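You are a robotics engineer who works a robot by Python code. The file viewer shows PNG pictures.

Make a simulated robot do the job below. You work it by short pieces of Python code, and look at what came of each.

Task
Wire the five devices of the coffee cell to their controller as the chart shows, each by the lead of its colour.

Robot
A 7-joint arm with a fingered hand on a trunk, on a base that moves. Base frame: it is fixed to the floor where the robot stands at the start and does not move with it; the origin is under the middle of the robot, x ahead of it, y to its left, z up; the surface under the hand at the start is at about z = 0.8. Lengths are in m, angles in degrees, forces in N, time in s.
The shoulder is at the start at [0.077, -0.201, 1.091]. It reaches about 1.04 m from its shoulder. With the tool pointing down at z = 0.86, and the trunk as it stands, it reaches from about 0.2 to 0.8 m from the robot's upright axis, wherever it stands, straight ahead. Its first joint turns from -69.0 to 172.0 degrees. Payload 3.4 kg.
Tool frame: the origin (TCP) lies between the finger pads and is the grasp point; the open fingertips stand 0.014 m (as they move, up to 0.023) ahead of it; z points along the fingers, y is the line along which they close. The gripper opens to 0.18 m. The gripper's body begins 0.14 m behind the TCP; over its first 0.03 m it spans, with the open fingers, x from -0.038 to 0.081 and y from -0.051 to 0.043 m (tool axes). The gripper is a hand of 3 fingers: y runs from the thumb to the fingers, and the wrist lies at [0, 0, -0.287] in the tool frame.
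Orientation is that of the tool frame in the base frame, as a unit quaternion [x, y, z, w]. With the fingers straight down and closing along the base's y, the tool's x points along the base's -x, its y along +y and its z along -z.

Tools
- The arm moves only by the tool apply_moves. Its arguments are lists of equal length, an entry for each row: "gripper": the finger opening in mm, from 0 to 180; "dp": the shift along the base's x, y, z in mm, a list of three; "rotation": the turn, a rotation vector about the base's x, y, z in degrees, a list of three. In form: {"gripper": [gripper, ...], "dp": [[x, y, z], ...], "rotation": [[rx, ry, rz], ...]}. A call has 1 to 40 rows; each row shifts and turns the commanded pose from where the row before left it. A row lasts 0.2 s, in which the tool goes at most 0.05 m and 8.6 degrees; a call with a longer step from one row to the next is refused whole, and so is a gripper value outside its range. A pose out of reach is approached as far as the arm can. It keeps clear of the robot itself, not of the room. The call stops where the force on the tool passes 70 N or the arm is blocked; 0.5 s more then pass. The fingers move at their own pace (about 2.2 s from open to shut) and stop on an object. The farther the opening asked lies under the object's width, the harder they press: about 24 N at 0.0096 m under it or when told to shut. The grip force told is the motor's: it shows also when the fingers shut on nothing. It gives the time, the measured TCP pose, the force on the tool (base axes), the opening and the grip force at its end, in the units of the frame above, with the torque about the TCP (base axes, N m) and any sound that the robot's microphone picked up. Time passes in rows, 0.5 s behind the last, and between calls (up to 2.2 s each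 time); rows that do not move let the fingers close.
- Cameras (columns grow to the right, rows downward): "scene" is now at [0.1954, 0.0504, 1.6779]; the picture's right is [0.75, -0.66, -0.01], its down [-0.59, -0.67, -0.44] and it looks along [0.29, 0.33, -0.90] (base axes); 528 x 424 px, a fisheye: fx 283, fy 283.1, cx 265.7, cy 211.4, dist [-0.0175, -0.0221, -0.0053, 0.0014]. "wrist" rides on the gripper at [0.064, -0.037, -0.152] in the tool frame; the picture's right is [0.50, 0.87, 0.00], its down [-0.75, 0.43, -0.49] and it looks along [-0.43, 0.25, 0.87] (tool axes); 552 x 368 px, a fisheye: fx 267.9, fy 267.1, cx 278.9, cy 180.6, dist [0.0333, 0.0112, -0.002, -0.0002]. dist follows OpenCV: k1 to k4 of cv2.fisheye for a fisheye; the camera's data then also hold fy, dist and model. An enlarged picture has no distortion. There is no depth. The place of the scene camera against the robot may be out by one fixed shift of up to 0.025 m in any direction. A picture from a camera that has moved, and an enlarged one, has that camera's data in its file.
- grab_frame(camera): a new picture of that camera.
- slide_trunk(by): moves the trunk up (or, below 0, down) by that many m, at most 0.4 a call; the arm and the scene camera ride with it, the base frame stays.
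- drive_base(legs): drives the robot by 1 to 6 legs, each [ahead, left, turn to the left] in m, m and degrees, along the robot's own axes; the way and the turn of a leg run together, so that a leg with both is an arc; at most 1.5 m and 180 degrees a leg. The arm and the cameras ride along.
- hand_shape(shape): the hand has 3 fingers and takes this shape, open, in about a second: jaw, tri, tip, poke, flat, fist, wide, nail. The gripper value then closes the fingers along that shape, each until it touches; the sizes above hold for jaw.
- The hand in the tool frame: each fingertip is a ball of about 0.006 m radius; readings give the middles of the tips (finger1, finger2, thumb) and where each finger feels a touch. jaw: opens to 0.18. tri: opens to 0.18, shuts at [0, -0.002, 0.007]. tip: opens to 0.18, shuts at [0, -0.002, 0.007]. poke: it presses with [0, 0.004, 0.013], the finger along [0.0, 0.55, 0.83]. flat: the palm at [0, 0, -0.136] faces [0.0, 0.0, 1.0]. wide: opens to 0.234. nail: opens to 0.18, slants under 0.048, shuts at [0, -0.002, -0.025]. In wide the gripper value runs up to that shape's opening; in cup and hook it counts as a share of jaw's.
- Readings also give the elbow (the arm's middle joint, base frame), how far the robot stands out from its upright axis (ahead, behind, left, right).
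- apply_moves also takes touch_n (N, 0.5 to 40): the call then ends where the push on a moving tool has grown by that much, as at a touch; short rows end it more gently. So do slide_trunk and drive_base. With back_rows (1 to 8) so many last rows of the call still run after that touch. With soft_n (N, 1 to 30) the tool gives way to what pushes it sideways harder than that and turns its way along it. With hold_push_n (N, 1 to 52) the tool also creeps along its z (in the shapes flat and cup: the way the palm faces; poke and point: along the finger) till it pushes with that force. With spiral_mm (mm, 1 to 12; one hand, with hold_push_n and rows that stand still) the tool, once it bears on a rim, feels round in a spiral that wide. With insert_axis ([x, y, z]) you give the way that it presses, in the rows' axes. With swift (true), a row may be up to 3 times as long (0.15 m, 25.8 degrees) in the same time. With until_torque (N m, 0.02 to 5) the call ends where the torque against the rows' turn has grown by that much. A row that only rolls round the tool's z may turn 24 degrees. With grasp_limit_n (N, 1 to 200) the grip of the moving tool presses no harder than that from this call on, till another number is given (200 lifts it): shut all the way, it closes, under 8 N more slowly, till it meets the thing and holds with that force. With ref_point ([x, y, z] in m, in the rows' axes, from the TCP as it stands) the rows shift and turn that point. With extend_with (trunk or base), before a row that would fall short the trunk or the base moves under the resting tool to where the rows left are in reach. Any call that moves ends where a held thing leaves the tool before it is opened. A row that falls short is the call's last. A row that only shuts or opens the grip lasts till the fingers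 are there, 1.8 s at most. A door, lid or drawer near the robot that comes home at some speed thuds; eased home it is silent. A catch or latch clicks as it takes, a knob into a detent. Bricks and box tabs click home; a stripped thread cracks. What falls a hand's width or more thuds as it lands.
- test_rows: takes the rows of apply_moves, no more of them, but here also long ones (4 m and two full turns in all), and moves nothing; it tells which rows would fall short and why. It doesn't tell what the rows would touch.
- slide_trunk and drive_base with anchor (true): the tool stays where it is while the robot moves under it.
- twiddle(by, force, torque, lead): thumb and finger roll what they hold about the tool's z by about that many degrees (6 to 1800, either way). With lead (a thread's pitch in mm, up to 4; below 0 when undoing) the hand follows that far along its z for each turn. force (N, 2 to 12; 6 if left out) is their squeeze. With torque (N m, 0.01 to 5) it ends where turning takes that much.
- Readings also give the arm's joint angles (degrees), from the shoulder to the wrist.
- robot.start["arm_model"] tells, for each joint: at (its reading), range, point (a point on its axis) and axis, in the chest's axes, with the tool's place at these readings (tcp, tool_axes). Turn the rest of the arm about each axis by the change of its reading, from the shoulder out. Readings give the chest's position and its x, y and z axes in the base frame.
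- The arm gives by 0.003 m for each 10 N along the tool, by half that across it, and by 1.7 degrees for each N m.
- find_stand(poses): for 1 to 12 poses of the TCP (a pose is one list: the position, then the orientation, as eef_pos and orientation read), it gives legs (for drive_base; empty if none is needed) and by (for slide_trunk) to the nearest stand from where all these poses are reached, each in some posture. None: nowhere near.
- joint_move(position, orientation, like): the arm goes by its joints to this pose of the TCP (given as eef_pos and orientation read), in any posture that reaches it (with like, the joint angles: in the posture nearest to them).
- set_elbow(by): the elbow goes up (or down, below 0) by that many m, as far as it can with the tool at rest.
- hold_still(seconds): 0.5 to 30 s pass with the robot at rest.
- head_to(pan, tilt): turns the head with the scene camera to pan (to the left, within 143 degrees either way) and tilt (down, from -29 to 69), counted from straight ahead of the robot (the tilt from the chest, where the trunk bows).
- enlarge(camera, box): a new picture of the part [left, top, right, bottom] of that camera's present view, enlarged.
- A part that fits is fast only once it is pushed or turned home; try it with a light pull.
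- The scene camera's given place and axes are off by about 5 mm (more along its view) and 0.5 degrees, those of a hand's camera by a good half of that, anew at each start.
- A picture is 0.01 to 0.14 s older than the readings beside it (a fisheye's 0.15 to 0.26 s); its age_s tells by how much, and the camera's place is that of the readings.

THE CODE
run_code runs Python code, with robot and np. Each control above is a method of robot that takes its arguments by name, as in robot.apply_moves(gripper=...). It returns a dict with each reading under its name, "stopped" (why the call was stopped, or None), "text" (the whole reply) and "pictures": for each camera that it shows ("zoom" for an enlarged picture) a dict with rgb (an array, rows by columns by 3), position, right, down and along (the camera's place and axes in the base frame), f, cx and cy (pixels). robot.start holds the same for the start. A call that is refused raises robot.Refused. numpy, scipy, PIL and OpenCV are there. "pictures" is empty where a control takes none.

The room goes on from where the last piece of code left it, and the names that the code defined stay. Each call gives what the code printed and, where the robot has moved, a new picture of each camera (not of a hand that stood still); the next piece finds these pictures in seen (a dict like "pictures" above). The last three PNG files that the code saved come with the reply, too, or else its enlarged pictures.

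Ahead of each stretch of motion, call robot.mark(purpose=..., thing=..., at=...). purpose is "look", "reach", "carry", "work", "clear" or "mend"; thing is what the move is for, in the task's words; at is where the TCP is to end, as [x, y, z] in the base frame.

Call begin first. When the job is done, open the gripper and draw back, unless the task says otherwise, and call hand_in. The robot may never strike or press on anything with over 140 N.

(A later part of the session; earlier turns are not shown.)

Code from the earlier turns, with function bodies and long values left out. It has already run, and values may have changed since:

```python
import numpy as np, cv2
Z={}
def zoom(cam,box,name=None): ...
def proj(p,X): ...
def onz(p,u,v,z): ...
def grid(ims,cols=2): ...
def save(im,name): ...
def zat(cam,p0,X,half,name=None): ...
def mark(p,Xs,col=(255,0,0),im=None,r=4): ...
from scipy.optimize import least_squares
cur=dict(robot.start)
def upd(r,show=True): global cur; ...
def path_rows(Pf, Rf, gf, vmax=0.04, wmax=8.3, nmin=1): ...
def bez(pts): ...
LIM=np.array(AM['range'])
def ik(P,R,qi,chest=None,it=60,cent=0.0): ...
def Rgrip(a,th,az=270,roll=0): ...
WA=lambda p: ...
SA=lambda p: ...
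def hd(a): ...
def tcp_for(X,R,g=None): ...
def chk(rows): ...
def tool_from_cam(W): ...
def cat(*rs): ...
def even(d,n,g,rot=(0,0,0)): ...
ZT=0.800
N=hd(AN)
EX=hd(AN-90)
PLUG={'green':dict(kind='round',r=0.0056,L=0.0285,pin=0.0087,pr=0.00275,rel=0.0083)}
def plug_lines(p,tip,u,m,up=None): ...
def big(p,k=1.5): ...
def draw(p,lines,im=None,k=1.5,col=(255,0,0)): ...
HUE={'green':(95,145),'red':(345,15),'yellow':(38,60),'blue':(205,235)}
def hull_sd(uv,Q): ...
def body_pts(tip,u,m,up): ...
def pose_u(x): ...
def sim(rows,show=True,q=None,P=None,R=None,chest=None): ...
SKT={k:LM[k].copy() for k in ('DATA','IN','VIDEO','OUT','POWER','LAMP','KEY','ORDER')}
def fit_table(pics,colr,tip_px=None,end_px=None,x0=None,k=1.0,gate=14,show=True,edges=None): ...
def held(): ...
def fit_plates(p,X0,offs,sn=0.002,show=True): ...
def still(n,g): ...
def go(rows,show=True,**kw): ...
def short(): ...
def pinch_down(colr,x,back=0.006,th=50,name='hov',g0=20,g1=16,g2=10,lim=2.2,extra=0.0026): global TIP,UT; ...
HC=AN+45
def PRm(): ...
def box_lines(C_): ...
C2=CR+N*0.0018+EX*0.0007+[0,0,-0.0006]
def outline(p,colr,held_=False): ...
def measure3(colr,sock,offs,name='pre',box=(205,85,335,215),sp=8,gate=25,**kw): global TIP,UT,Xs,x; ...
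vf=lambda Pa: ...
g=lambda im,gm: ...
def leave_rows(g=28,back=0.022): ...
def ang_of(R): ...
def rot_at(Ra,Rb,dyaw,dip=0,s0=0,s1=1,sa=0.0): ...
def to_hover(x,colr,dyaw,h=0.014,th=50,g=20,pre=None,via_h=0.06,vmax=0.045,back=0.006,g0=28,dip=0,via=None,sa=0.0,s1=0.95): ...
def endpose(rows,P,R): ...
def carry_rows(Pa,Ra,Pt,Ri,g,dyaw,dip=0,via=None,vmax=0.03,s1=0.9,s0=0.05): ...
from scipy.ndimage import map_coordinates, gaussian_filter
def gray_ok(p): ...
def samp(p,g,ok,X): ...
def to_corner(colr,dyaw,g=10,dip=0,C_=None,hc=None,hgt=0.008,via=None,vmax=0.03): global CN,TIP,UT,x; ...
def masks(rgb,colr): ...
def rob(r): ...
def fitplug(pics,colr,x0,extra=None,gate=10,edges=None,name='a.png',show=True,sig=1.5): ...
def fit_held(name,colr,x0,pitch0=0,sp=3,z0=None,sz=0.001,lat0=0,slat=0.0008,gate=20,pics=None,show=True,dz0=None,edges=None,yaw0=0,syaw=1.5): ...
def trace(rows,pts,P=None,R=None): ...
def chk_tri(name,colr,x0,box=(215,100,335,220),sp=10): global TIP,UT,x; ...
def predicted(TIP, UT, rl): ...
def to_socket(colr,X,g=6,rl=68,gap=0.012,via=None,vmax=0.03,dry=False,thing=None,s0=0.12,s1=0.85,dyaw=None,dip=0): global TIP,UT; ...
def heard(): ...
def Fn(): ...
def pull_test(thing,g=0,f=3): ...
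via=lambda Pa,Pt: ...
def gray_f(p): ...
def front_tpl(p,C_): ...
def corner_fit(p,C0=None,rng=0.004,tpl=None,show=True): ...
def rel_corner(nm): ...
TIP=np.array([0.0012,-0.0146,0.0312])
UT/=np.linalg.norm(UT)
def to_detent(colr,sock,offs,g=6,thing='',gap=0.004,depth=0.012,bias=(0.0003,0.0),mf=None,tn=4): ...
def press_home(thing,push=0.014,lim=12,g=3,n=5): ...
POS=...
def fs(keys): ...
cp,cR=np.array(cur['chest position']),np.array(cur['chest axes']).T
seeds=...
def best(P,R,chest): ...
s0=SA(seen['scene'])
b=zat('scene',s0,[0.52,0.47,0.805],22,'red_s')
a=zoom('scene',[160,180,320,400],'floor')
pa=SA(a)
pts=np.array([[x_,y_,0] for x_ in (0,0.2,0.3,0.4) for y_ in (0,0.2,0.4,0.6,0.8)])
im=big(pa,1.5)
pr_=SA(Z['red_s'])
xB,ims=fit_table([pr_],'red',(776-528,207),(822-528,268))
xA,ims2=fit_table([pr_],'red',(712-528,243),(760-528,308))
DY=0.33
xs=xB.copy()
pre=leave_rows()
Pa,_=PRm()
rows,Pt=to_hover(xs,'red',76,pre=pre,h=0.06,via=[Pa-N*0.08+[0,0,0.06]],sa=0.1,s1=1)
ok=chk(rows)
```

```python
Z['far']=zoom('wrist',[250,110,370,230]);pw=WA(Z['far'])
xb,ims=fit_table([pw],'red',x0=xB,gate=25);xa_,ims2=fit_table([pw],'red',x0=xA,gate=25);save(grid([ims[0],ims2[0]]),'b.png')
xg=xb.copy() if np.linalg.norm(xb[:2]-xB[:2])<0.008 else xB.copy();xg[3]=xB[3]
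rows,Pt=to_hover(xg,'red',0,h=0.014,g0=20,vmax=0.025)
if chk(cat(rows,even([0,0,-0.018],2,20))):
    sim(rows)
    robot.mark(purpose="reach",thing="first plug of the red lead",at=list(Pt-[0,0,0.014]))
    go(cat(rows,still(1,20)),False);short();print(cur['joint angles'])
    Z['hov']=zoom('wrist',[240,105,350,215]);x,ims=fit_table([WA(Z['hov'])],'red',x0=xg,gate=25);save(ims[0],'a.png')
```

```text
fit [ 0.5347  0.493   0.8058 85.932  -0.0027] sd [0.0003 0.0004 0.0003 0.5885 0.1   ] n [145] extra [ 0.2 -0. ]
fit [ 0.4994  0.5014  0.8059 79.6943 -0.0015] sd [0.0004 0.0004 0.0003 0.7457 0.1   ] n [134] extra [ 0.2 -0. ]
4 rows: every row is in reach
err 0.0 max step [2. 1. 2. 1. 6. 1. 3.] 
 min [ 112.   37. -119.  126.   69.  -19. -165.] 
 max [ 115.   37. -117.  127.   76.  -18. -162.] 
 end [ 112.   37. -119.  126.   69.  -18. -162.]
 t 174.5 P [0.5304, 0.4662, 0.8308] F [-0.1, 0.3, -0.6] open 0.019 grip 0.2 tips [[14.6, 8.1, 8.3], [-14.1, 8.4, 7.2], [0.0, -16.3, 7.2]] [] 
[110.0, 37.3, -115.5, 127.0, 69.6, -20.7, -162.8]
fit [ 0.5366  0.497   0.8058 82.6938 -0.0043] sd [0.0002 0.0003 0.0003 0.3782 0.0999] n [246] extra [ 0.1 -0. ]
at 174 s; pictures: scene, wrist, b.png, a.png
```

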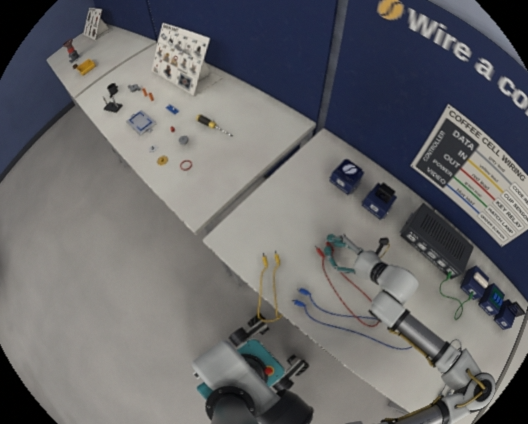

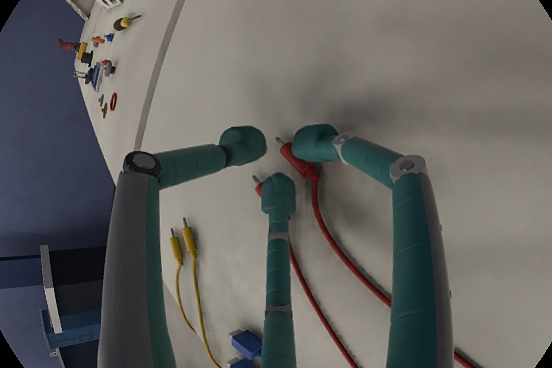

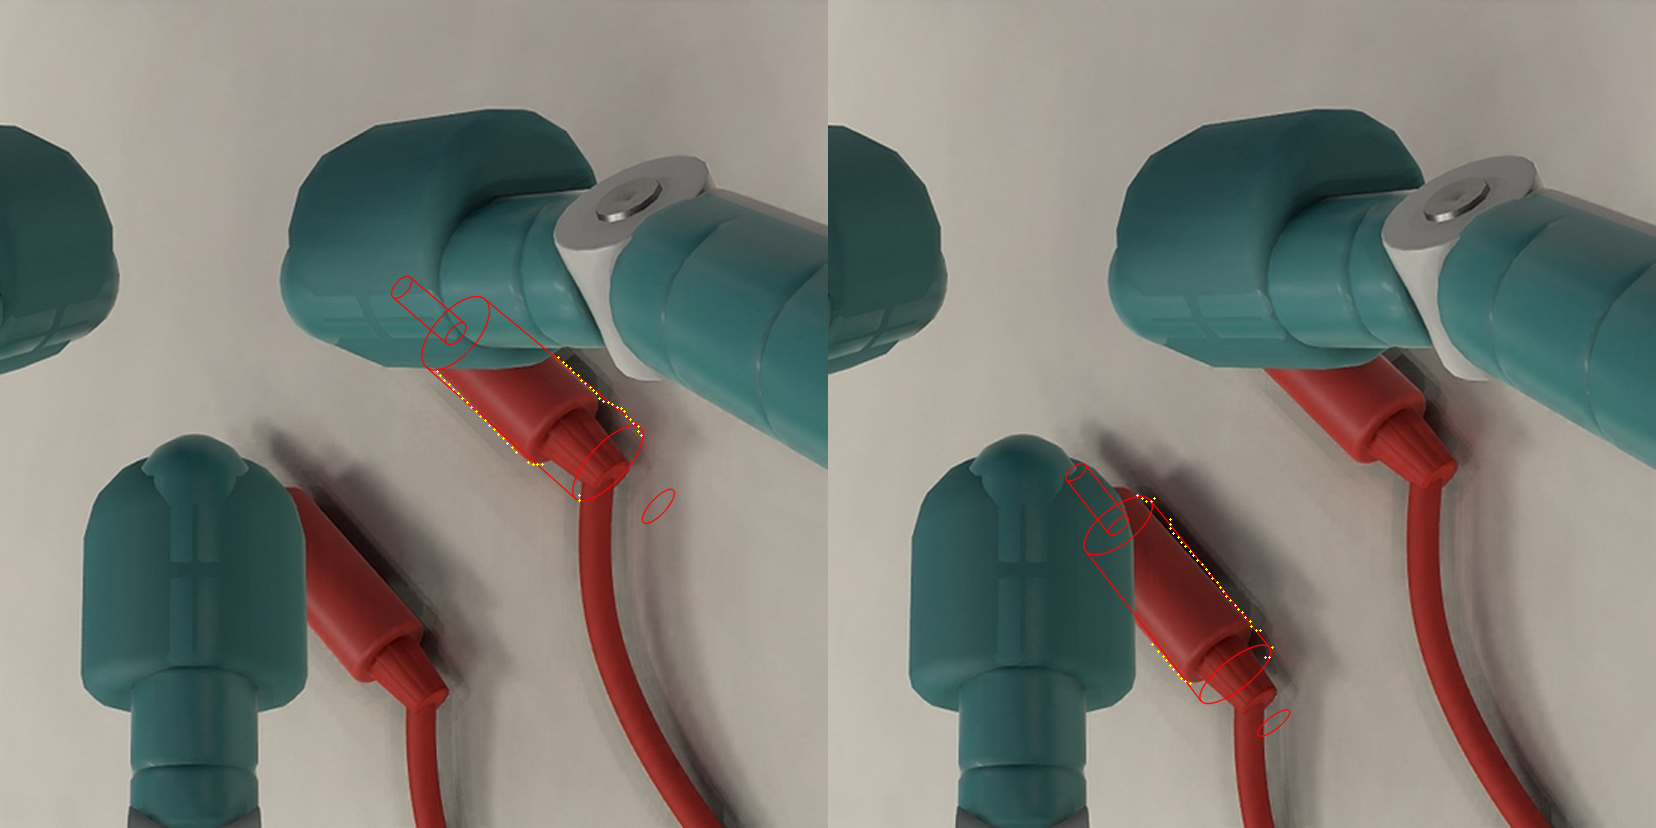

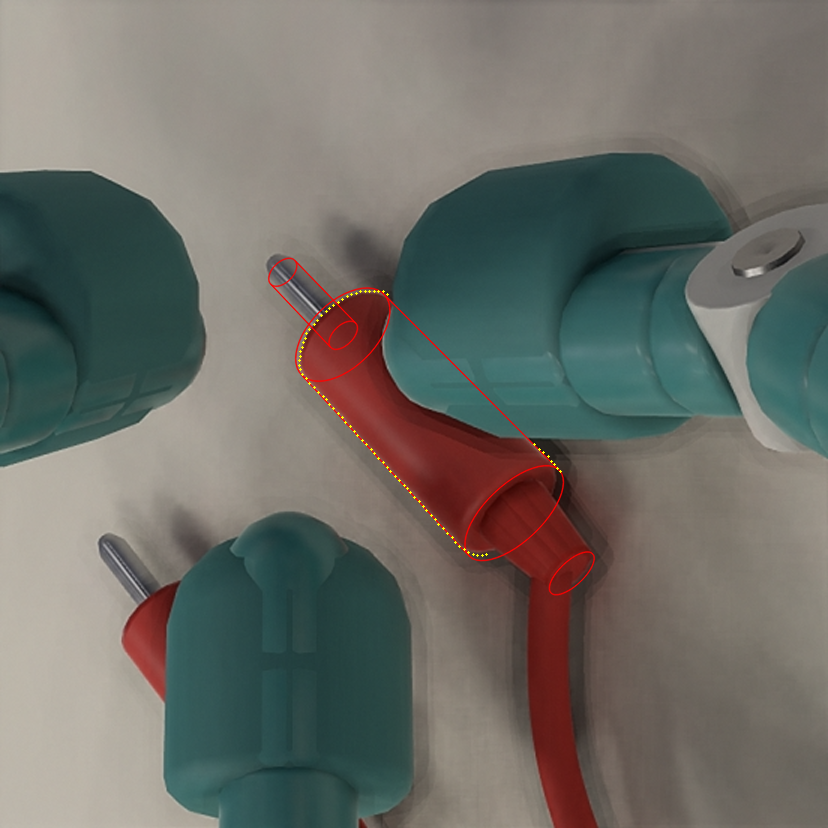

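```python
SAT={'green':(0.27,0.05),'red':(0.5,0.13),'yellow':(0.55,0.15),'blue':(0.5,0.10)}
def masks(rgb,colr):
    f=cv2.GaussianBlur(rgb,(0,0),0.8).astype(np.float32)/255
    hsv=cv2.cvtColor(f,cv2.COLOR_RGB2HSV);h,s,v=hsv[...,0],hsv[...,1],hsv[...,2]
    lo,hi=HUE[colr];hm=((h>lo)&(h<hi)) if lo<hi else ((h>lo)|(h<hi))
    pl=hm&(s>SAT[colr][0])&(s*v>SAT[colr][1]);fg=(h>150)&(h<200)&(s>0.25)&(v>0.08)
    pl=cv2.morphologyEx(pl.astype(np.uint8),cv2.MORPH_OPEN,np.ones((3,3),np.uint8))
    pl=cv2.morphologyEx(pl,cv2.MORPH_CLOSE,np.ones((5,5),np.uint8))>0
    n,lab,st,_=cv2.connectedComponentsWithStats((~pl).astype(np.uint8),connectivity=4)
    for i in range(1,n):
        if st[i,4]<1500: pl[lab==i]=True
    fg=cv2.morphologyEx(fg.astype(np.uint8),cv2.MORPH_OPEN,np.ones((3,3),np.uint8))>0
    return pl,fg
PLUG['red'].update(pin=0.012,pr=0.0016);PLUG['yellow']=dict(PLUG['red'])
pl_,fg_=masks(Z['hov']['rgb'],'red');mk=Z['hov']['rgb'].copy();mk[pl_]=(0,255,0);mk[fg_]=(0,0,255)
x,ims=fit_table([WA(Z['hov'])],'red',x0=x,gate=15)
xb,ims2=fit_table([pw],'red',x0=x,gate=15)
save(grid([ims[0],cv2.resize(mk,(828,828))]),'a.png');save(ims2[0],'b.png')
```

```text
fit [ 0.5369  0.4978  0.8057 82.4589  0.0043] sd [0.0002 0.0003 0.0003 0.418  0.1   ] n [228] extra [-0.3  0. ]
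fit [ 0.5369  0.4978  0.8058 81.9623  0.0028] sd [0.0014 0.0099 0.0003 0.6751 0.1   ] n [99] extra [-0.2  0. ]
at 174 s; pictures: a.png, b.png
```

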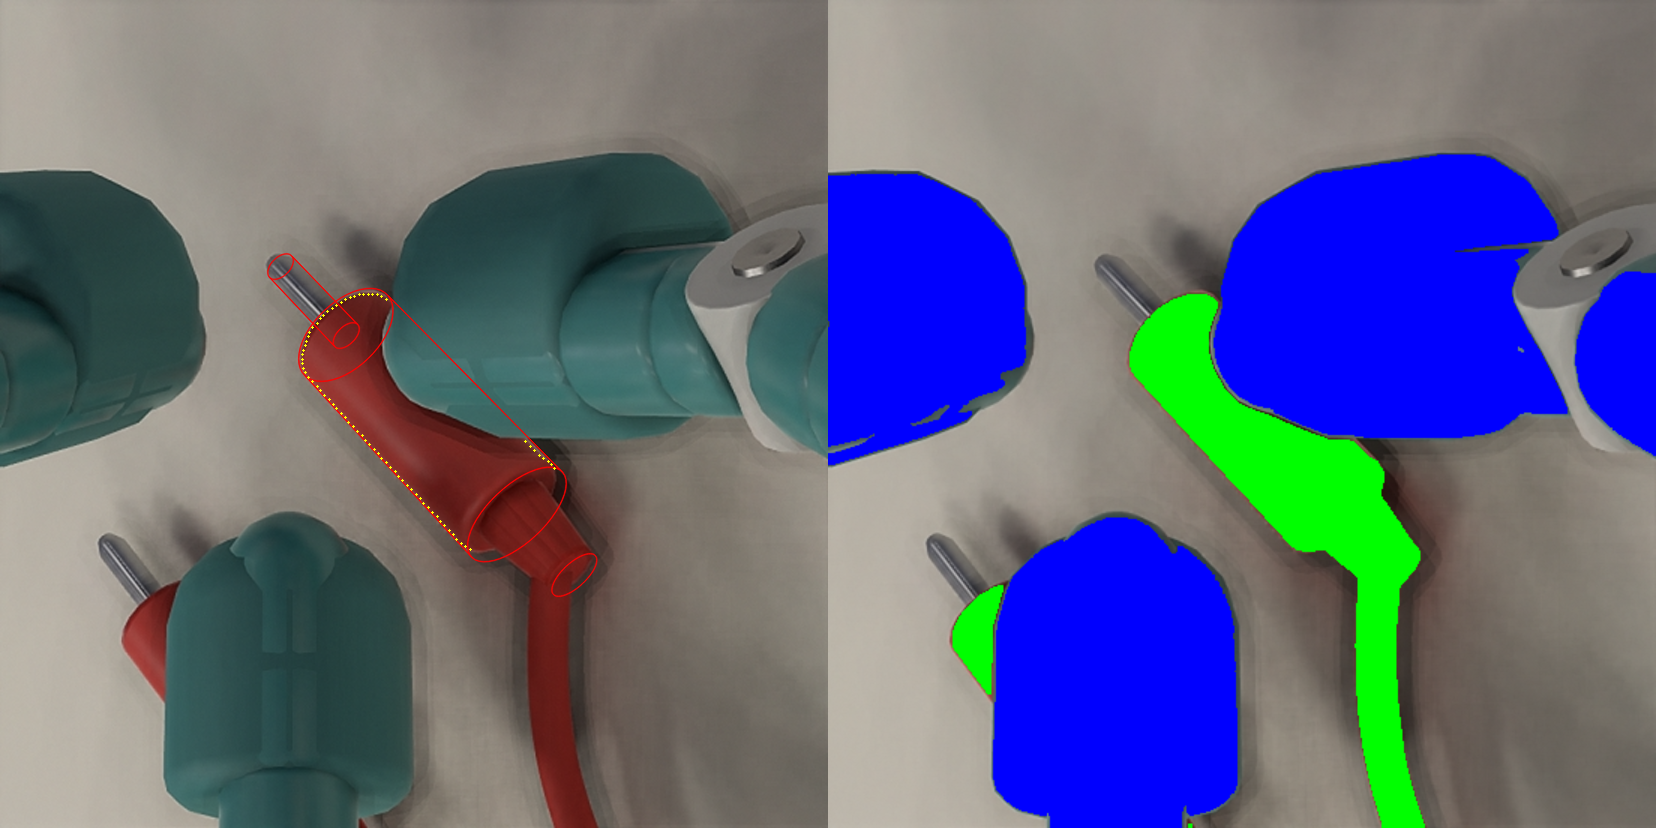

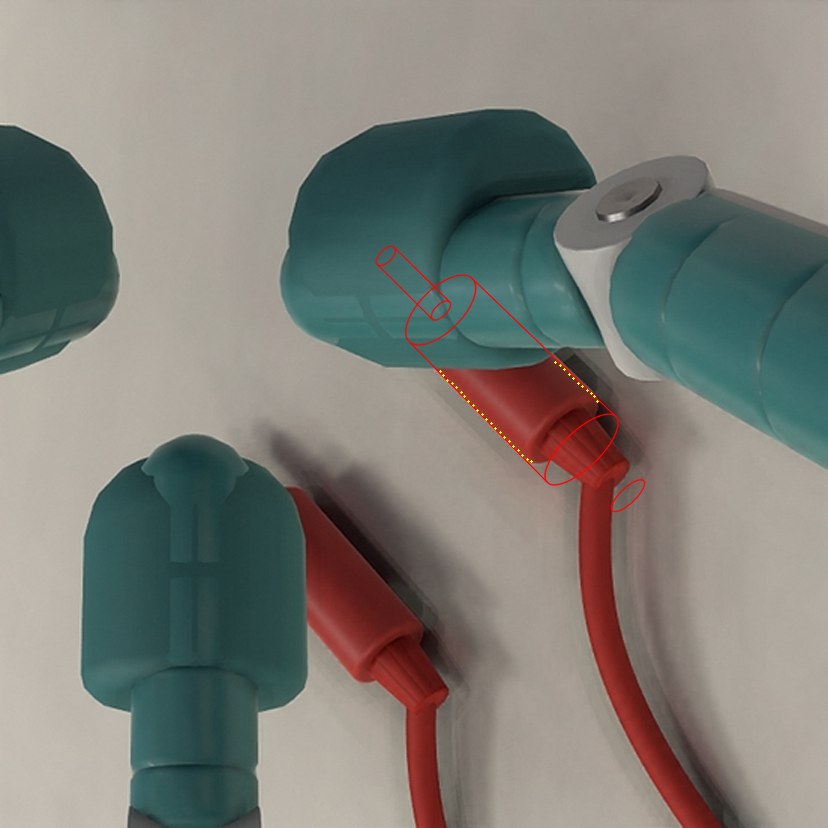

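```python
def refine(rgb,pl,P,rng=4.5):
    sm=gaussian_filter(pl.astype(float),2.5);gy,gx=np.gradient(sm)
    n=-np.c_[gx[P[:,1].astype(int),P[:,0].astype(int)],gy[P[:,1].astype(int),P[:,0].astype(int)]];n/=np.maximum(np.linalg.norm(n,axis=1,keepdims=True),1e-9)
    ts=np.arange(-rng,rng+0.01,0.25);XY=P[:,None]+ts[None,:,None]*n[:,None]
    f=cv2.GaussianBlur(rgb.astype(np.float32),(0,0),1.0)
    V=np.stack([map_coordinates(f[...,c],[XY[...,1],XY[...,0]],order=3,mode='nearest') for c in range(3)],-1)
    Vc=V-V.mean(-1,keepdims=True)*0.7
    Gm=np.linalg.norm(np.gradient(Vc,axis=1),axis=-1)
    Wt=np.maximum(Gm-0.6*Gm.max(1,keepdims=True),0);t=(Wt*ts).sum(1)/np.maximum(Wt.sum(1),1e-9)
    return P+(t[:,None]-0.5)*n
def outline(p,colr,held_=False):
    pl,fg=masks(p['rgb'],colr)
    cs,_=cv2.findContours(pl.astype(np.uint8),cv2.RETR_LIST,cv2.CHAIN_APPROX_NONE)
    cs=[c[:,0] for c in cs if len(c)>20]
    if not cs: return np.zeros((0,2))
    P=np.concatenate(cs);near=cv2.dilate(fg.astype(np.uint8),np.ones((11,11),np.uint8))>0
    H,W=pl.shape;nr=near[P[:,1],P[:,0]]
    if held_:
        Pc,Rc=tool_from_cam(p);vt=proj(p,Pc+Rc.apply([0,-0.001,0.007]))[1]
        nr=nr&(P[:,1]<vt+0.006*p['f']/0.17)
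    ok=(~nr)&(P[:,0]>1)&(P[:,1]>1)&(P[:,0]<W-2)&(P[:,1]<H-2)
    return refine(p['rgb'],pl,P[ok].astype(float)) if ok.any() else np.zeros((0,2))
def try_dims(name,colr,x0,opts):
    keep=dict(PLUG[colr]);p=WA(Z[name]);Q=outline(p,colr)
    for o in opts:
        PLUG[colr].update(o);xx,_=fit_table([p],colr,x0=x0,gate=12,show=False,edges=[Q]);u,up=pose_u(xx)
        sd=hull_sd(proj(p,body_pts(xx[:3],u,PLUG[colr],up)),Q)+0.5;print(o,np.round(xx,4),'score',round(float(np.exp(-sd**2/2).sum()),1))
    PLUG[colr]=keep
try_dims('hov','red',x,[dict(r=r_,L=L_) for r_ in (0.0056,0.0058,0.006) for L_ in (0.0266,0.0274,0.0281)])
```

```text
{'r': 0.0056, 'L': 0.0266} [ 0.5367  0.4981  0.8057 82.5064 -0.0008] score 184.5
{'r': 0.0056, 'L': 0.0274} [ 0.5366  0.4981  0.8057 82.6576 -0.0013] score 209.2
{'r': 0.0056, 'L': 0.0281} [ 0.5366  0.4983  0.8056 82.7137 -0.0053] score 200.5
{'r': 0.0058, 'L': 0.0266} [ 0.5369  0.4977  0.8059 82.4514  0.0037] score 211.3
{'r': 0.0058, 'L': 0.0274} [ 0.5368  0.4979  0.8057 82.5227  0.    ] score 240.6
{'r': 0.0058, 'L': 0.0281} [ 0.5368  0.4978  0.8058 82.5093  0.0022] score 214.2
{'r': 0.006, 'L': 0.0266} [ 0.537   0.4974  0.806  82.6654  0.002 ] score 193.1
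{'r': 0.006, 'L': 0.0274} [ 0.5369  0.4975  0.8059 82.9635 -0.0015] score 187.4
{'r': 0.006, 'L': 0.0281} [ 0.5369  0.4974  0.806  82.8864  0.0004] score 180.7
at 174 s; pictures: none, as the robot has not moved
```

```python
PLUG['red']['L']=PLUG['yellow']['L']=0.0274
x,_=fit_table([WA(Z['hov'])],'red',x0=x,gate=12,show=False)
x=pinch_down('red',x,back=0.0065)
rl0=np.degrees(np.arctan2(UT[2],-UT[1]))
if held() and abs(rl0-50)<4 and abs(np.linalg.norm(TIP)-0.038)<0.004:
    via=lambda Pa,Pt:[Pa+[0.01,-0.02,0.08],Pt-hd(HC-35)*0.14+[0,0,0.025]]
    s=to_corner('red',-31,via=via,vmax=0.04);print(s);rel_corner('cor')
```

```text
t 176.4 P [0.533, 0.4634, 0.817] F [-0.2, 0.8, 1.4] open 0.0207 grip 0.0 tips [[14.4, 8.3, 6.7], [-14.1, 8.4, 7.2], [0.0, -16.3, 7.2]] ['touch: [[0.0116, 0.0109, 0.0143], [-0.0113, 0.011, 0.0138], -]'] stopped in row 7: the force on the tool changed by as much as was asked; the commanded pose now lies on the row's line, as far along as the tool got
 t 182.2 P [0.534, 0.4648, 0.816] F [-0.9, -0.1, 0.5] open 0.0157 grip 2.6 tips [[10.9, 6.6, 6.5], [-10.7, 6.5, 6.2], [-0.5, -10.9, 5.7]] ['mean force: [0.0, -0.17, 0.89]', 'touch: [[0.0075, 0.007, 0.0075], [-0.007, 0.0076, 0.009], -]'] 
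fit [ 0.538   0.5004  0.8058 82.3743  0.132 ] sd [0.0002 0.0006 0.0007 0.4739 0.4818] n [166] extra [-1.8  0.3 -0.1 -0. ]
 TIP [  1.3539 -16.9787  34.0296] rel lean 49.7 pinch behind tip 36.3 above axis -0.0 lat -1.5
18 rows: every row is in reach
 t 188.5 P [0.7787, 0.0499, 0.902] F [-0.2, -0.6, -0.5] open 0.01 grip 0.1 tips [[9.7, 6.3, 6.6], [-9.9, 5.7, 6.4], [-0.1, -10.8, 6.7]] ['heard: thud'] 
[114.6, 60.6, -118.2, 74.4, -34.6, 43.7, -64.3]
fit [ 0.8017  0.0766  0.8917 50.6258 -0.0936] sd [0.0064 0.0078 0.0036 1.4938 5.6204] n [0] extra [-0.  0.  0. -0.]
 TIP [  0.0202 -16.3062  34.6046] rel lean 49.5 pinch behind tip 35.9 above axis 1.3 lat -0.0
corner shift right,fwd,up [-0.05  0.56  1.  ] corr [0.978 0.917]
ok
 fingers vs corner: along, left, up [-1.1 -0.1 12.4]
at 188 s; pictures: scene, wrist, a.png
```

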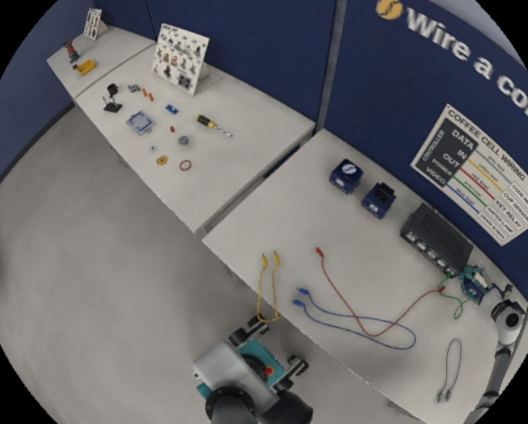

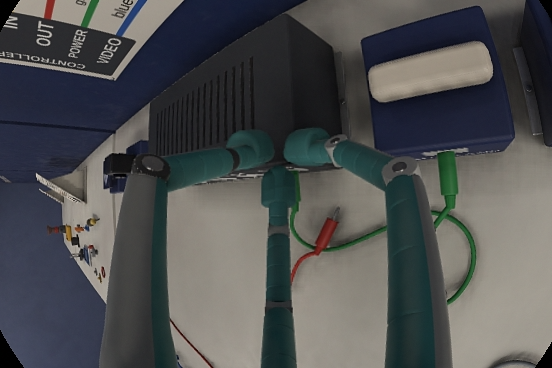

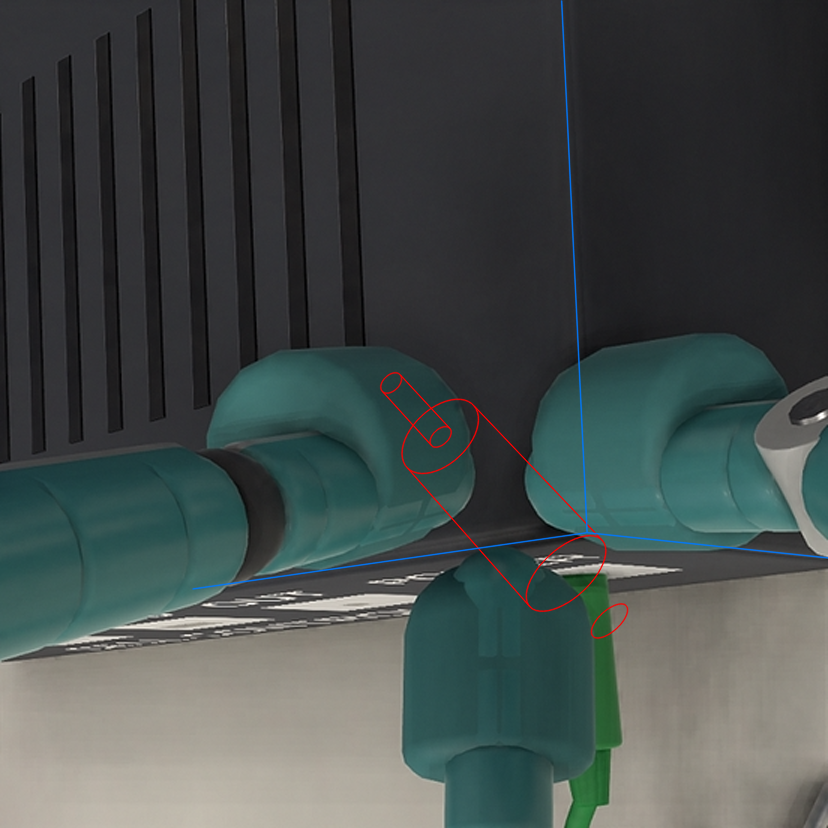

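```python
Z['lost']=zoom('wrist',[270,170,400,300]);s0=SA(seen['scene']);Z['lost_s']=zat('scene',s0,[0.73,0.05,0.81],22)
pw=WA(Z['lost']);ps=SA(Z['lost_s'])
p0=WA(seen['wrist']);t_=onz(p0,338,208,0.806);e_=onz(p0,322,246,0.806);a=np.degrees(np.arctan2(*(t_-e_)[1::-1]));print(t_,a)
x,ims=fitplug([pw],'red',np.r_[t_,a,0],lambda y,u:[(y[2]+u[2]*-0.012-ZT-0.0058)/0.001,y[4]/3],gate=16)
u,up=pose_u(x)
save(grid([cv2.resize(ims[0],(800,800)),cv2.resize(draw(ps,plug_lines(ps,x[:3],u,PLUG['red'],up)),(800,800))]),'a.png')
print('tip from corner n,ex',(x[:3]-C2)@N,(x[:3]-C2)@EX)
```

```text
[0.7449 0.0562 0.806 ] -21.403722522320283
fit [  0.7428   0.0567   0.8058 -22.7741  -3.7616] sd [0.0004 0.0006 0.0011 1.334  2.6312] n [247] extra [ 0.8 -1.3]
tip from corner n,ex -0.03818261429064667 -0.009562639809091788
at 188 s; pictures: a.png
```

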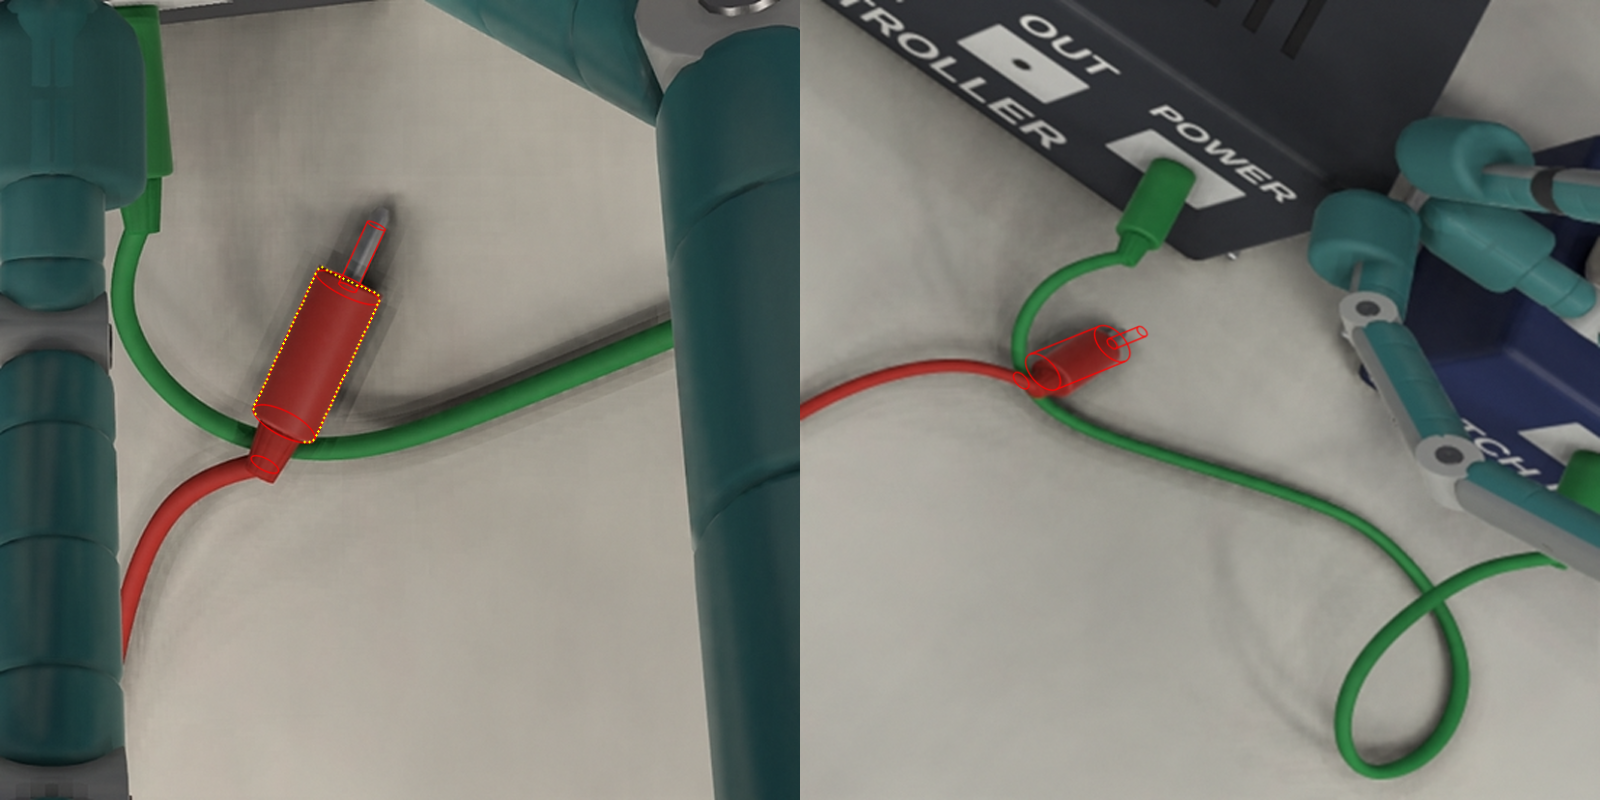

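```python
def centerline(p,pts,W0=800,ox=0):
    k=W0/p['rgb'].shape[1];return np.array([[(a-ox+.5)/k-.5,(b+.5)/k-.5] for a,b in pts])
from scipy.interpolate import splprep,splev
def dense(P,n=200):
    t,_=splprep(P.T,s=0,k=2);return np.array(splev(np.linspace(0,1,n),t)).T
cw=dense(centerline(pw,[(135,232),(123,280),(130,335),(165,390),(215,425),(260,442),(330,448),(400,430),(500,390),(600,350),(665,335)]),40)
cs_=dense(centerline(ps,[(1122,257),(1075,270),(1035,300),(1020,345),(1025,380),(1050,410),(1100,437),(1200,467),(1300,503),(1380,545)],ox=800),400)
# shift the scene camera so that both agree on the red plug's body
xs_,_=fitplug([ps],'red',x,lambda y,u:[(y[2]-x[2])/0.0002,(y[4]-x[4])/0.5],gate=20);sh=x[:3]-xs_[:3];print('scene shift',sh)
ps2=dict(ps);ps2['position']=np.array(ps['position'])+sh
G3=[]
for q in cw:
    zs=np.arange(0.799,0.85,0.0005);X=np.array([onz(pw,*q,z) for z in zs]);uv=proj(ps2,X)
    dd=np.linalg.norm(uv[:,None]-cs_[None],axis=2).min(1);G3.append(np.r_[X[dd.argmin()],dd.min()])
G3=np.array(G3);u_=hd(x[3]);l_=hd(x[3]+90);rear=x[:3]-u_*0.0394
print(np.round(np.c_[(G3[:,:3]-rear)@u_*1000,(G3[:,:3]-rear)@l_*1000,(G3[:,2]-ZT)*1000,G3[:,3]],1)[:32])
```

```text
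fit [  0.7406   0.06     0.8058 -14.8205  -3.7395] sd [0.0004 0.0005 0.0002 1.0717 0.4993] n [111] extra [-0.  0.]
scene shift [ 0.0022 -0.0034  0.    ]
[[ 28.2  23.1  39.5   4.8]
 [ 25.7  22.1  41.    1.5]
 [ 22.5  21.9  40.5   0.4]
 [ 18.4  22.6  38.    0.4]
 [ 14.7  22.5  36.    0.3]
 [ 11.   22.2  33.5   0.5]
 [  7.9  21.3  31.5   0.5]
 [  4.8  20.2  29.    0.4]
 [  2.5  18.4  27.    0.4]
 [  0.5  16.4  25.    0.7]
 [ -1.4  14.5  22.5   0.7]
 [ -2.5  12.2  20.5   0.6]
 [ -3.3   9.8  18.5   0.2]
 [ -3.9   7.3  16.5   0.2]
 [ -4.1   4.8  14.5   0.4]
 [ -4.1   2.4  12.5   0.6]
 [ -3.8  -0.1  10.5   0.6]
 [ -3.3  -2.5   8.5   0.6]
 [ -2.4  -4.8   6.5   0.1]
 [ -1.1  -7.2   5.    0.3]
 [  0.2  -9.2   3.    0.6]
 [  2.1 -11.2   1.5   0.4]
 [  3.8 -13.   -0.5   0.5]
 [  6.4 -15.1  -1.    1.6]
 [  9.1 -17.4  -1.    3.6]
 [ 11.9 -19.6  -1.    4.9]
 [ 14.6 -21.7  -1.    5.9]
 [ 17.3 -23.8  -1.    6.7]
 [ 20.  -25.8  -1.    7.3]
 [ 22.7 -27.7  -1.    7.6]
 [ 25.3 -29.6  -1.    7.7]
 [ 27.9 -31.5  -1.    7.6]]
at 188 s; pictures: none, as the robot has not moved
```

```python
Xo,_=fit_plates(ps,SKT['OUT'],[0],sn=0.002);print('OUT by scene',Xo,'known',SKT['OUT'])
pc=WA(Z['cor']);print('corner by wrist',CN,C2)
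# put both pictures into one frame: the wrist's
ps2=dict(ps);ps2['position']=np.array(ps['position'])+(SKT['OUT']+(CN-C2)-Xo)
def exr(y,u): return [(y[2]-u[2]*0.013-0.0058*np.cos(np.radians(y[4]))-ZT)/0.0015,y[4]/20]
x2,ims=fitplug([pw,ps2],'red',np.r_[x[:4],-12],exr,gate=20)
save(grid([cv2.resize(i,(800,800)) for i in ims]),'a.png')
G3=[]
for q in cw:
    zs=np.arange(0.795,0.85,0.0005);X=np.array([onz(pw,*q,z) for z in zs]);uv=proj(ps2,X)
    dd=np.linalg.norm(uv[:,None]-cs_[None],axis=2).min(1);G3.append(np.r_[X[dd.argmin()],dd.min()])
G3=np.array(G3);u_=hd(x2[3]);l_=hd(x2[3]+90);rear=x2[:3]-pose_u(x2)[0]*0.0394;print('rear',rear)
print(np.round(np.c_[(G3[:,:3]-rear)@u_*1000,(G3[:,:3]-rear)@l_*1000,(G3[:,2]-ZT)*1000,G3[:,3]],1)[:32:2])
```

```text
socket [0.7706 0.137  0.8417] n 0.7805 spacing 1.0 rot [ 0.1  -0.03  2.3 ] pts [[13, 12, 0, 0]] med mm 0.013
OUT by scene [0.7706 0.137  0.8417] known [0.7712 0.134  0.8417]
corner by wrist [0.7823 0.0511 0.8816] [0.7817 0.051  0.8806]
fit [  0.7441   0.0567   0.8044 -16.7305 -17.1809] sd [0.0002 0.0004 0.0008 0.6968 1.5378] n [248, 70] extra [ 1.8 -0.9]
rear [0.708  0.0675 0.8161]
[[ 27.7  23.8  39.5   5.2]
 [ 21.9  23.2  40.5   0.4]
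 [ 14.2  24.6  36.    0.4]
 [  7.3  24.1  31.5   0.5]
 [  1.4  22.1  26.5   0.5]
 [ -2.6  18.3  22.5   0.4]
 [ -5.3  14.1  18.    0.9]
 [ -6.6   9.2  14.    0.3]
 [ -6.8   4.3  10.    0.4]
 [ -5.9  -0.6   6.    0.6]
 [ -3.5  -5.4   3.    0.4]
 [ -0.5  -9.3  -1.    0.3]
 [  3.  -13.2  -4.5   0.3]
 [  7.9 -17.9  -5.    2.7]
 [ 13.  -22.6  -5.    4.6]
 [ 17.9 -27.1  -5.    5.6]]
at 188 s; pictures: a.png
```

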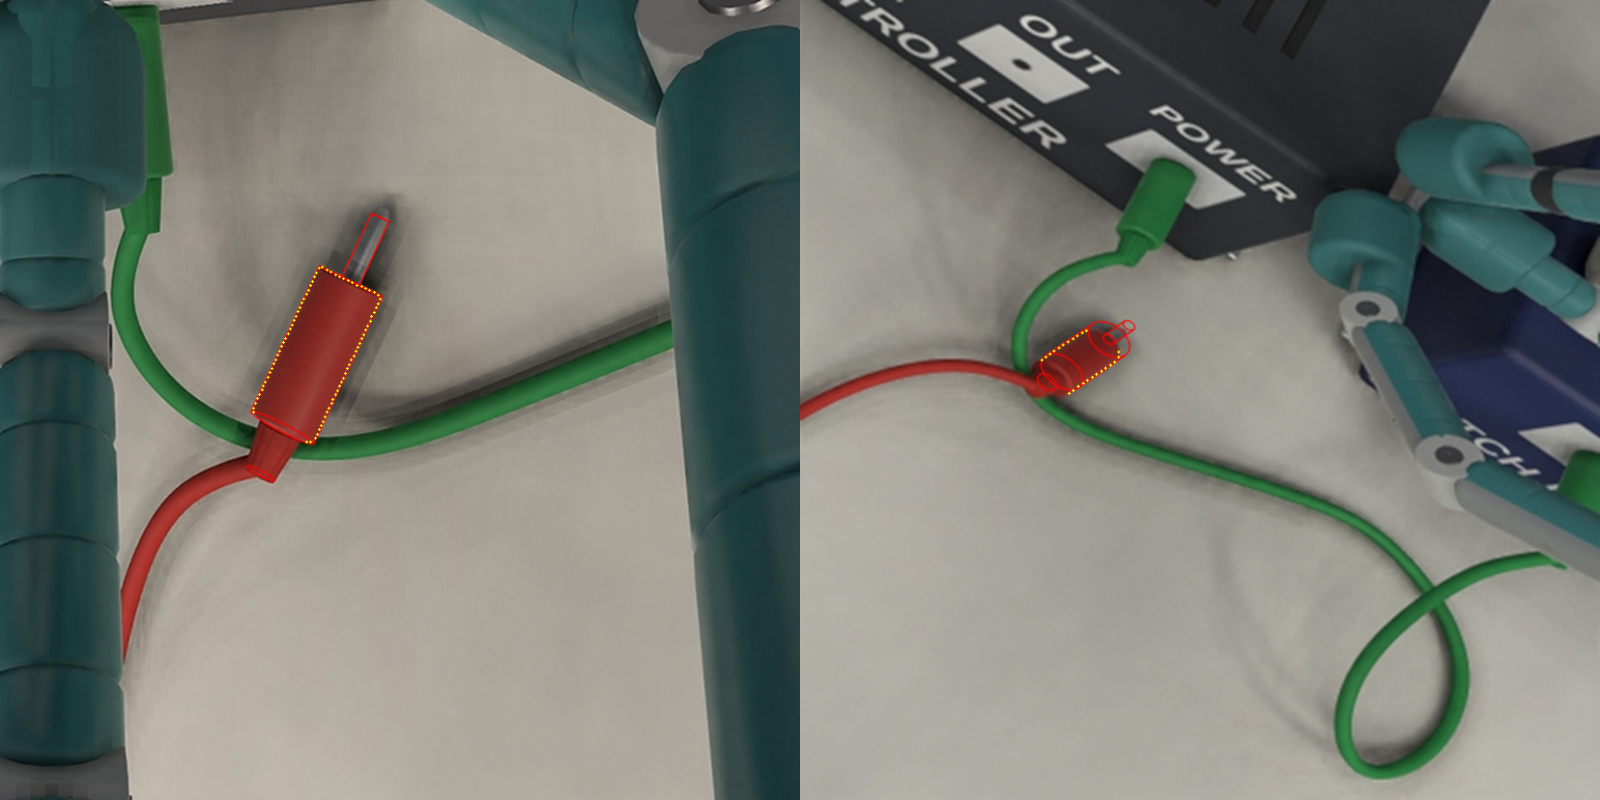

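```python
ps3=dict(ps2)
def tri_curve(cw,cs_,psx):
    G3=[]
    for q in cw:
        zs=np.arange(0.79,0.85,0.0005);X=np.array([onz(pw,*q,z) for z in zs]);uv=proj(psx,X)
        dd=np.linalg.norm(uv[:,None]-cs_[None],axis=2).min(1);G3.append(np.r_[X[dd.argmin()],dd.min()])
    return np.array(G3)
rw=dense(centerline(pw,[(258,464),(220,473),(185,493),(155,531),(135,580),(126,640)]),12)
rs=dense(centerline(ps,[(1040,387),(990,372),(945,366),(900,372),(850,390),(803,413)],ox=800),300)
# find the scene shift that puts the far green cord on the bench and the POWER relief at its known place
gl=[onz(pw,*q,ZT+0.0019) for q in cw[-10:]];rel_end=SKT['POWER']+(CN-C2)-N*0.0366
def r_(s):
    q=dict(ps);q['position']=np.array(ps['position'])+np.r_[s,0]
    a=np.linalg.norm(proj(q,np.array(gl))[:,None]-cs_[None],axis=2).min(1)*0.5
    return np.r_[a,proj(q,rel_end)-centerline(ps,[(1130,259)],ox=800)[0]]
s_=least_squares(r_,[0.,0.],x_scale=0.001);print(s_.x,np.round(s_.fun,1));ps3['position']=np.array(ps['position'])+np.r_[s_.x,0]
R3=tri_curve(rw,rs,ps3);G3=tri_curve(cw,cs_,ps3)
print(np.round(np.c_[R3[:,:2],(R3[:,2]-ZT)*1000,R3[:,3]],4));print(np.round(np.c_[G3[:,:2],(G3[:,2]-ZT)*1000,G3[:,3]],4)[:30:2])
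x2,ims=fitplug([pw,ps3],'red',np.r_[x[:4],-12],exr,gate=20);save(grid([cv2.resize(i,(800,800)) for i in ims]),'a.png')
```

```text
[ 0.0054 -0.0023] [ 1.3  1.2  1.1  1.   0.8  0.6  0.4  0.2  0.5  0.9 -0.6  2.4]
[[ 0.7013  0.0711 17.5     0.403 ]
 [ 0.6912  0.0917 -7.5     0.1224]
 [ 0.6918  0.0907  1.      0.1069]
 [ 0.6921  0.0889 10.      0.1574]
 [ 0.6907  0.0891 15.      0.2874]
 [ 0.6902  0.086  23.5     0.0088]
 [ 0.6897  0.0825 31.5     0.1377]
 [ 0.6887  0.0795 38.      0.0655]
 [ 0.6717  0.1025  9.      0.1644]
 [ 0.6669  0.1044  8.      0.1274]
 [ 0.6618  0.1062  6.5     0.2933]
 [ 0.6565  0.1079  4.5     0.344 ]]
[[ 0.7412  0.0834 38.      0.3237]
 [ 0.7348  0.0869 36.      0.2043]
 [ 0.7281  0.0893 33.      0.5071]
 [ 0.7214  0.09   29.5     0.6519]
 [ 0.7156  0.0887 26.      0.5397]
 [ 0.7108  0.0858 22.5     0.633 ]
 [ 0.7073  0.0819 19.      0.5808]
 [ 0.7047  0.0776 15.      0.349 ]
 [ 0.7032  0.0727 11.5     0.492 ]
 [ 0.7031  0.0669  9.      0.2357]
 [ 0.7042  0.0614  6.5     0.384 ]
 [ 0.7063  0.0561  4.      0.2141]
 [ 0.7089  0.0508  2.      0.3323]
 [ 0.7116  0.046  -0.5     0.3978]
 [ 0.7148  0.0406 -1.5     0.2215]]
fit [  0.7439   0.0575   0.8033 -17.3428 -15.3758] sd [0.0002 0.0003 0.0007 0.6717 1.4936] n [248, 109] extra [ 0.7 -0.8]
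at 188 s; pictures: a.png
```

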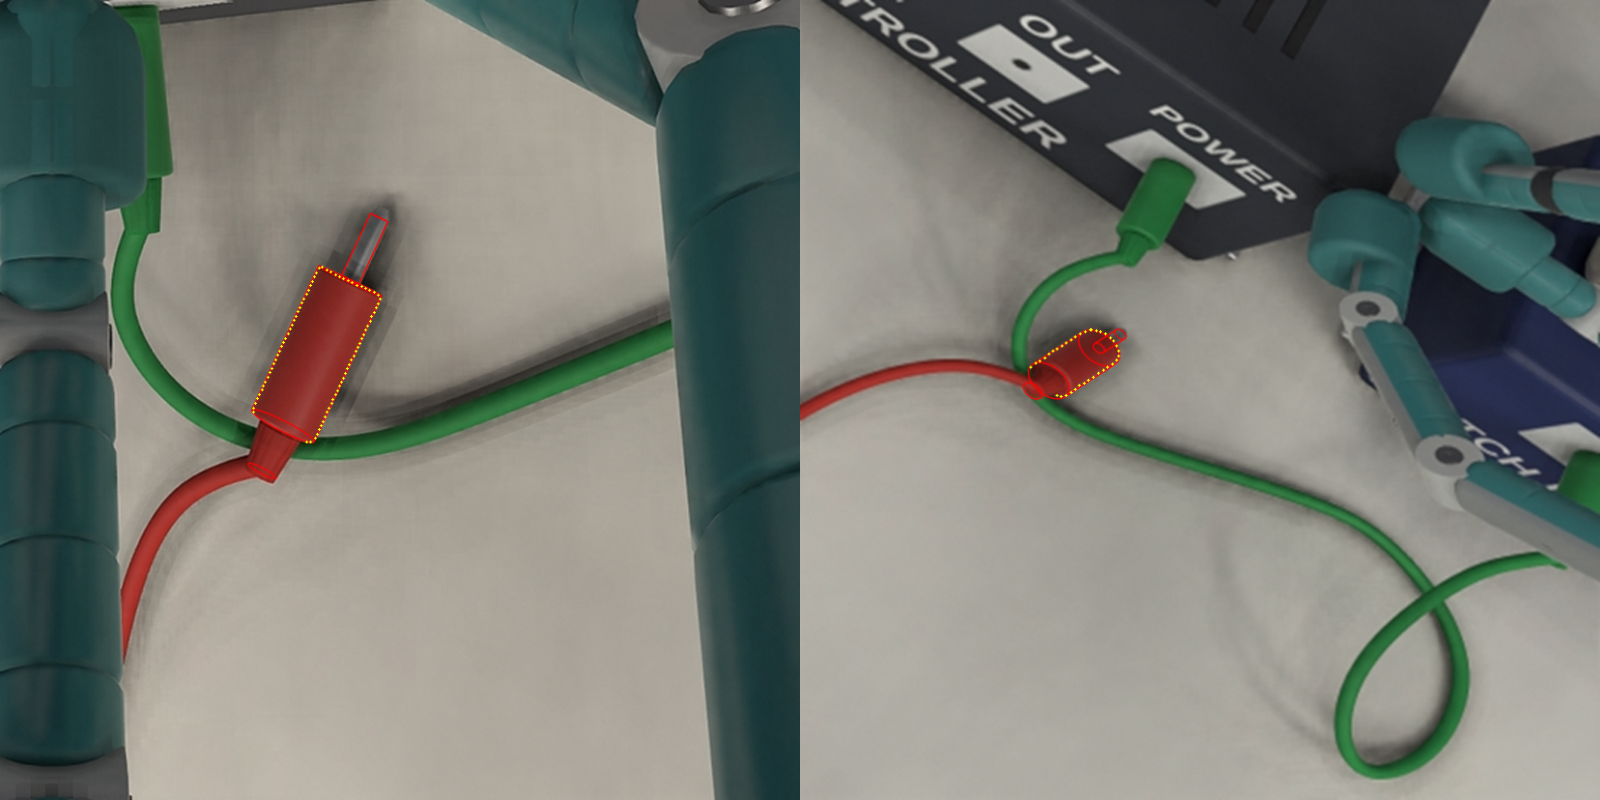

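```python
Xc=np.array([0.681,0.096,ZT+0.0115]);hc_=-38
Rg=Rgrip(hc_,50);Pt=tcp_for(Xc,Rg)+[0,0,0.016];Pa,Ra=PRm()
rows=path_rows(bez([Pa,Pa-hd(HC)*0.03-N*0.03+[0,0,0.005],Pt+[0,0,0.07],Pt]),rot_at(Ra,Rg,-89,0,0.1,0.9),lambda s:18,0.03)
ok=chk(cat(rows,even([0,0,-0.018],2,18),even([-0.08,0.02,0.02],3,0)));sim(rows)
if ok:
    robot.mark(purpose="mend",thing="red lead that slipped, by its cord",at=list(Pt-[0,0,0.016]))
    go(cat(rows,still(1,18)),False);short();print(cur['joint angles'])
    Z['cord']=zoom('wrist',[225,85,375,235]);p=WA(Z['cord'])
    save(mark(p,np.array([Xc,x2[:3],R3[0,:3]])),'a.png')
```

```text
20 rows: every row is in reach
err 0.0 max step [ 6.  6.  4.  7. 20. 10. 28.] 
 min [ 113.   36. -126.   74. -131.   30.  -64.] 
 max [ 132.   68. -110.  116.  -36.   92.  112.] 
 end [ 116.   36. -112.  108. -130.   92.  112.]
 t 191.9 P [0.6806, 0.0977, 0.8394] F [0.6, 0.9, 0.2] open 0.0184 grip 0.0 tips [[14.0, 7.7, 7.0], [-13.5, 7.2, 6.5], [1.0, -16.2, 7.1]] [] 
[117.6, 35.4, -113.5, 108.8, -129.0, 91.7, 114.2]
at 192 s; pictures: scene, wrist, a.png
```

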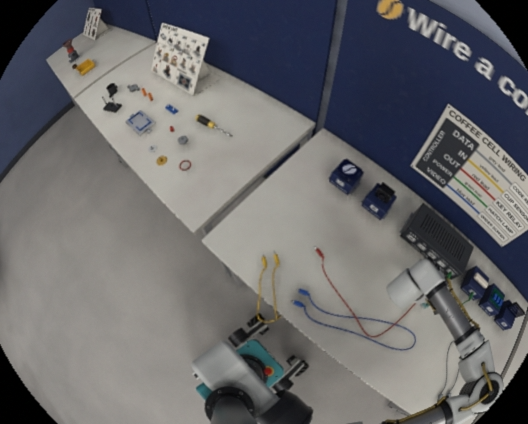

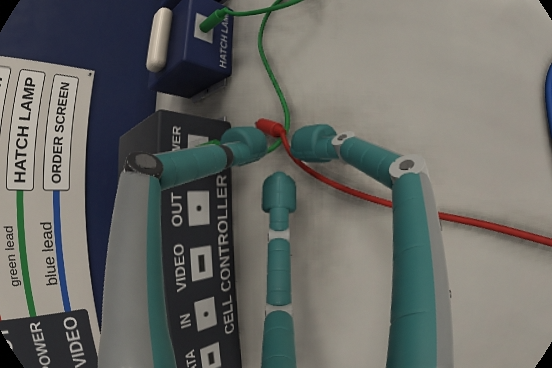

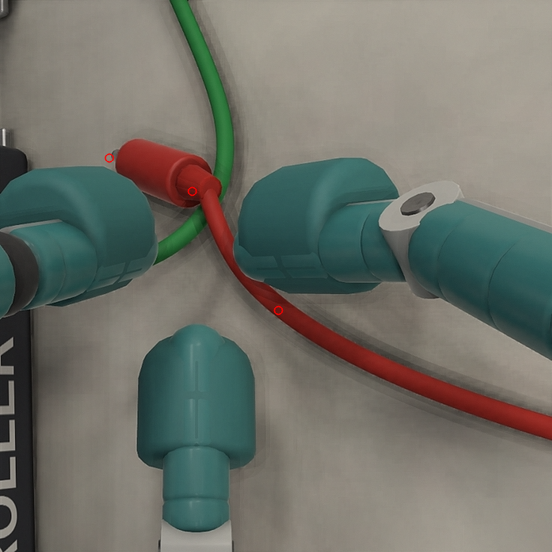

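```python
p=WA(Z['cord'])
xj,ims=fitplug([p],'red',x2,lambda y,u:[(y[2]-x2[2])/0.0007,(y[4]-x2[4])/2,(y[3]-x2[3])/2],gate=20)
pw2=dict(pw);pw2['position']=np.array(pw['position'])+(xj[:3]-x2[:3]);print('shift',xj-x2)
cc=dense(np.array([(207,195),(215,225),(232,257),(255,285),(290,315),(340,350),(400,379),(480,406),(550,424)],float),400)
rw=dense(centerline(pw,[(258,464),(220,473),(185,493),(155,531),(135,580),(126,640)]),12)
out=[]
for q in rw:
    zs=np.arange(0.795,0.83,0.00025);X=np.array([onz(pw2,*q,z) for z in zs]);uv=proj(p,X)
    dd=np.linalg.norm(uv[:,None]-cc[None],axis=2).min(1);out.append(np.r_[X[dd.argmin()],dd.min(),np.ptp(zs[dd<3]) if (dd<3).any() else 9])
R3=np.array(out);print(np.round(np.c_[R3[:,:2],(R3[:,2]-ZT)*1000,R3[:,3],R3[:,4]*1000],4))
save(draw(p,[R3[:,:3]],ims[0],col=(0,120,255)),'a.png')
```

```text
fit [  0.7414   0.0571   0.8034 -17.193  -15.5483] sd [0.0009 0.0004 0.0006 0.5191 1.2523] n [152] extra [ 0.2 -0.1  0.1]
shift [-0.0026 -0.0005  0.0001  0.1498 -0.1725]
[[ 0.6981  0.0718 15.75    1.1726  1.    ]
 [ 0.6966  0.0759 16.25    0.4095  1.75  ]
 [ 0.6943  0.0805 15.75    0.2917  2.5   ]
 [ 0.6913  0.0851 15.      0.1976  4.25  ]
 [ 0.6845  0.0954  5.5     0.0752 18.25  ]
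 [ 0.6836  0.093  13.25    0.9602 12.    ]
 [ 0.6806  0.0935 16.      0.1303 14.25  ]
 [ 0.6743  0.0991 11.      0.1879 20.5   ]
 [ 0.6683  0.1035  7.25    0.1083 24.75  ]
 [ 0.663   0.1061  5.25    0.1273  3.5   ]
 [ 0.6576  0.1083  3.25    0.3825  2.75  ]
 [ 0.6521  0.1102  1.      0.1249  2.25  ]]
at 192 s; pictures: a.png
```

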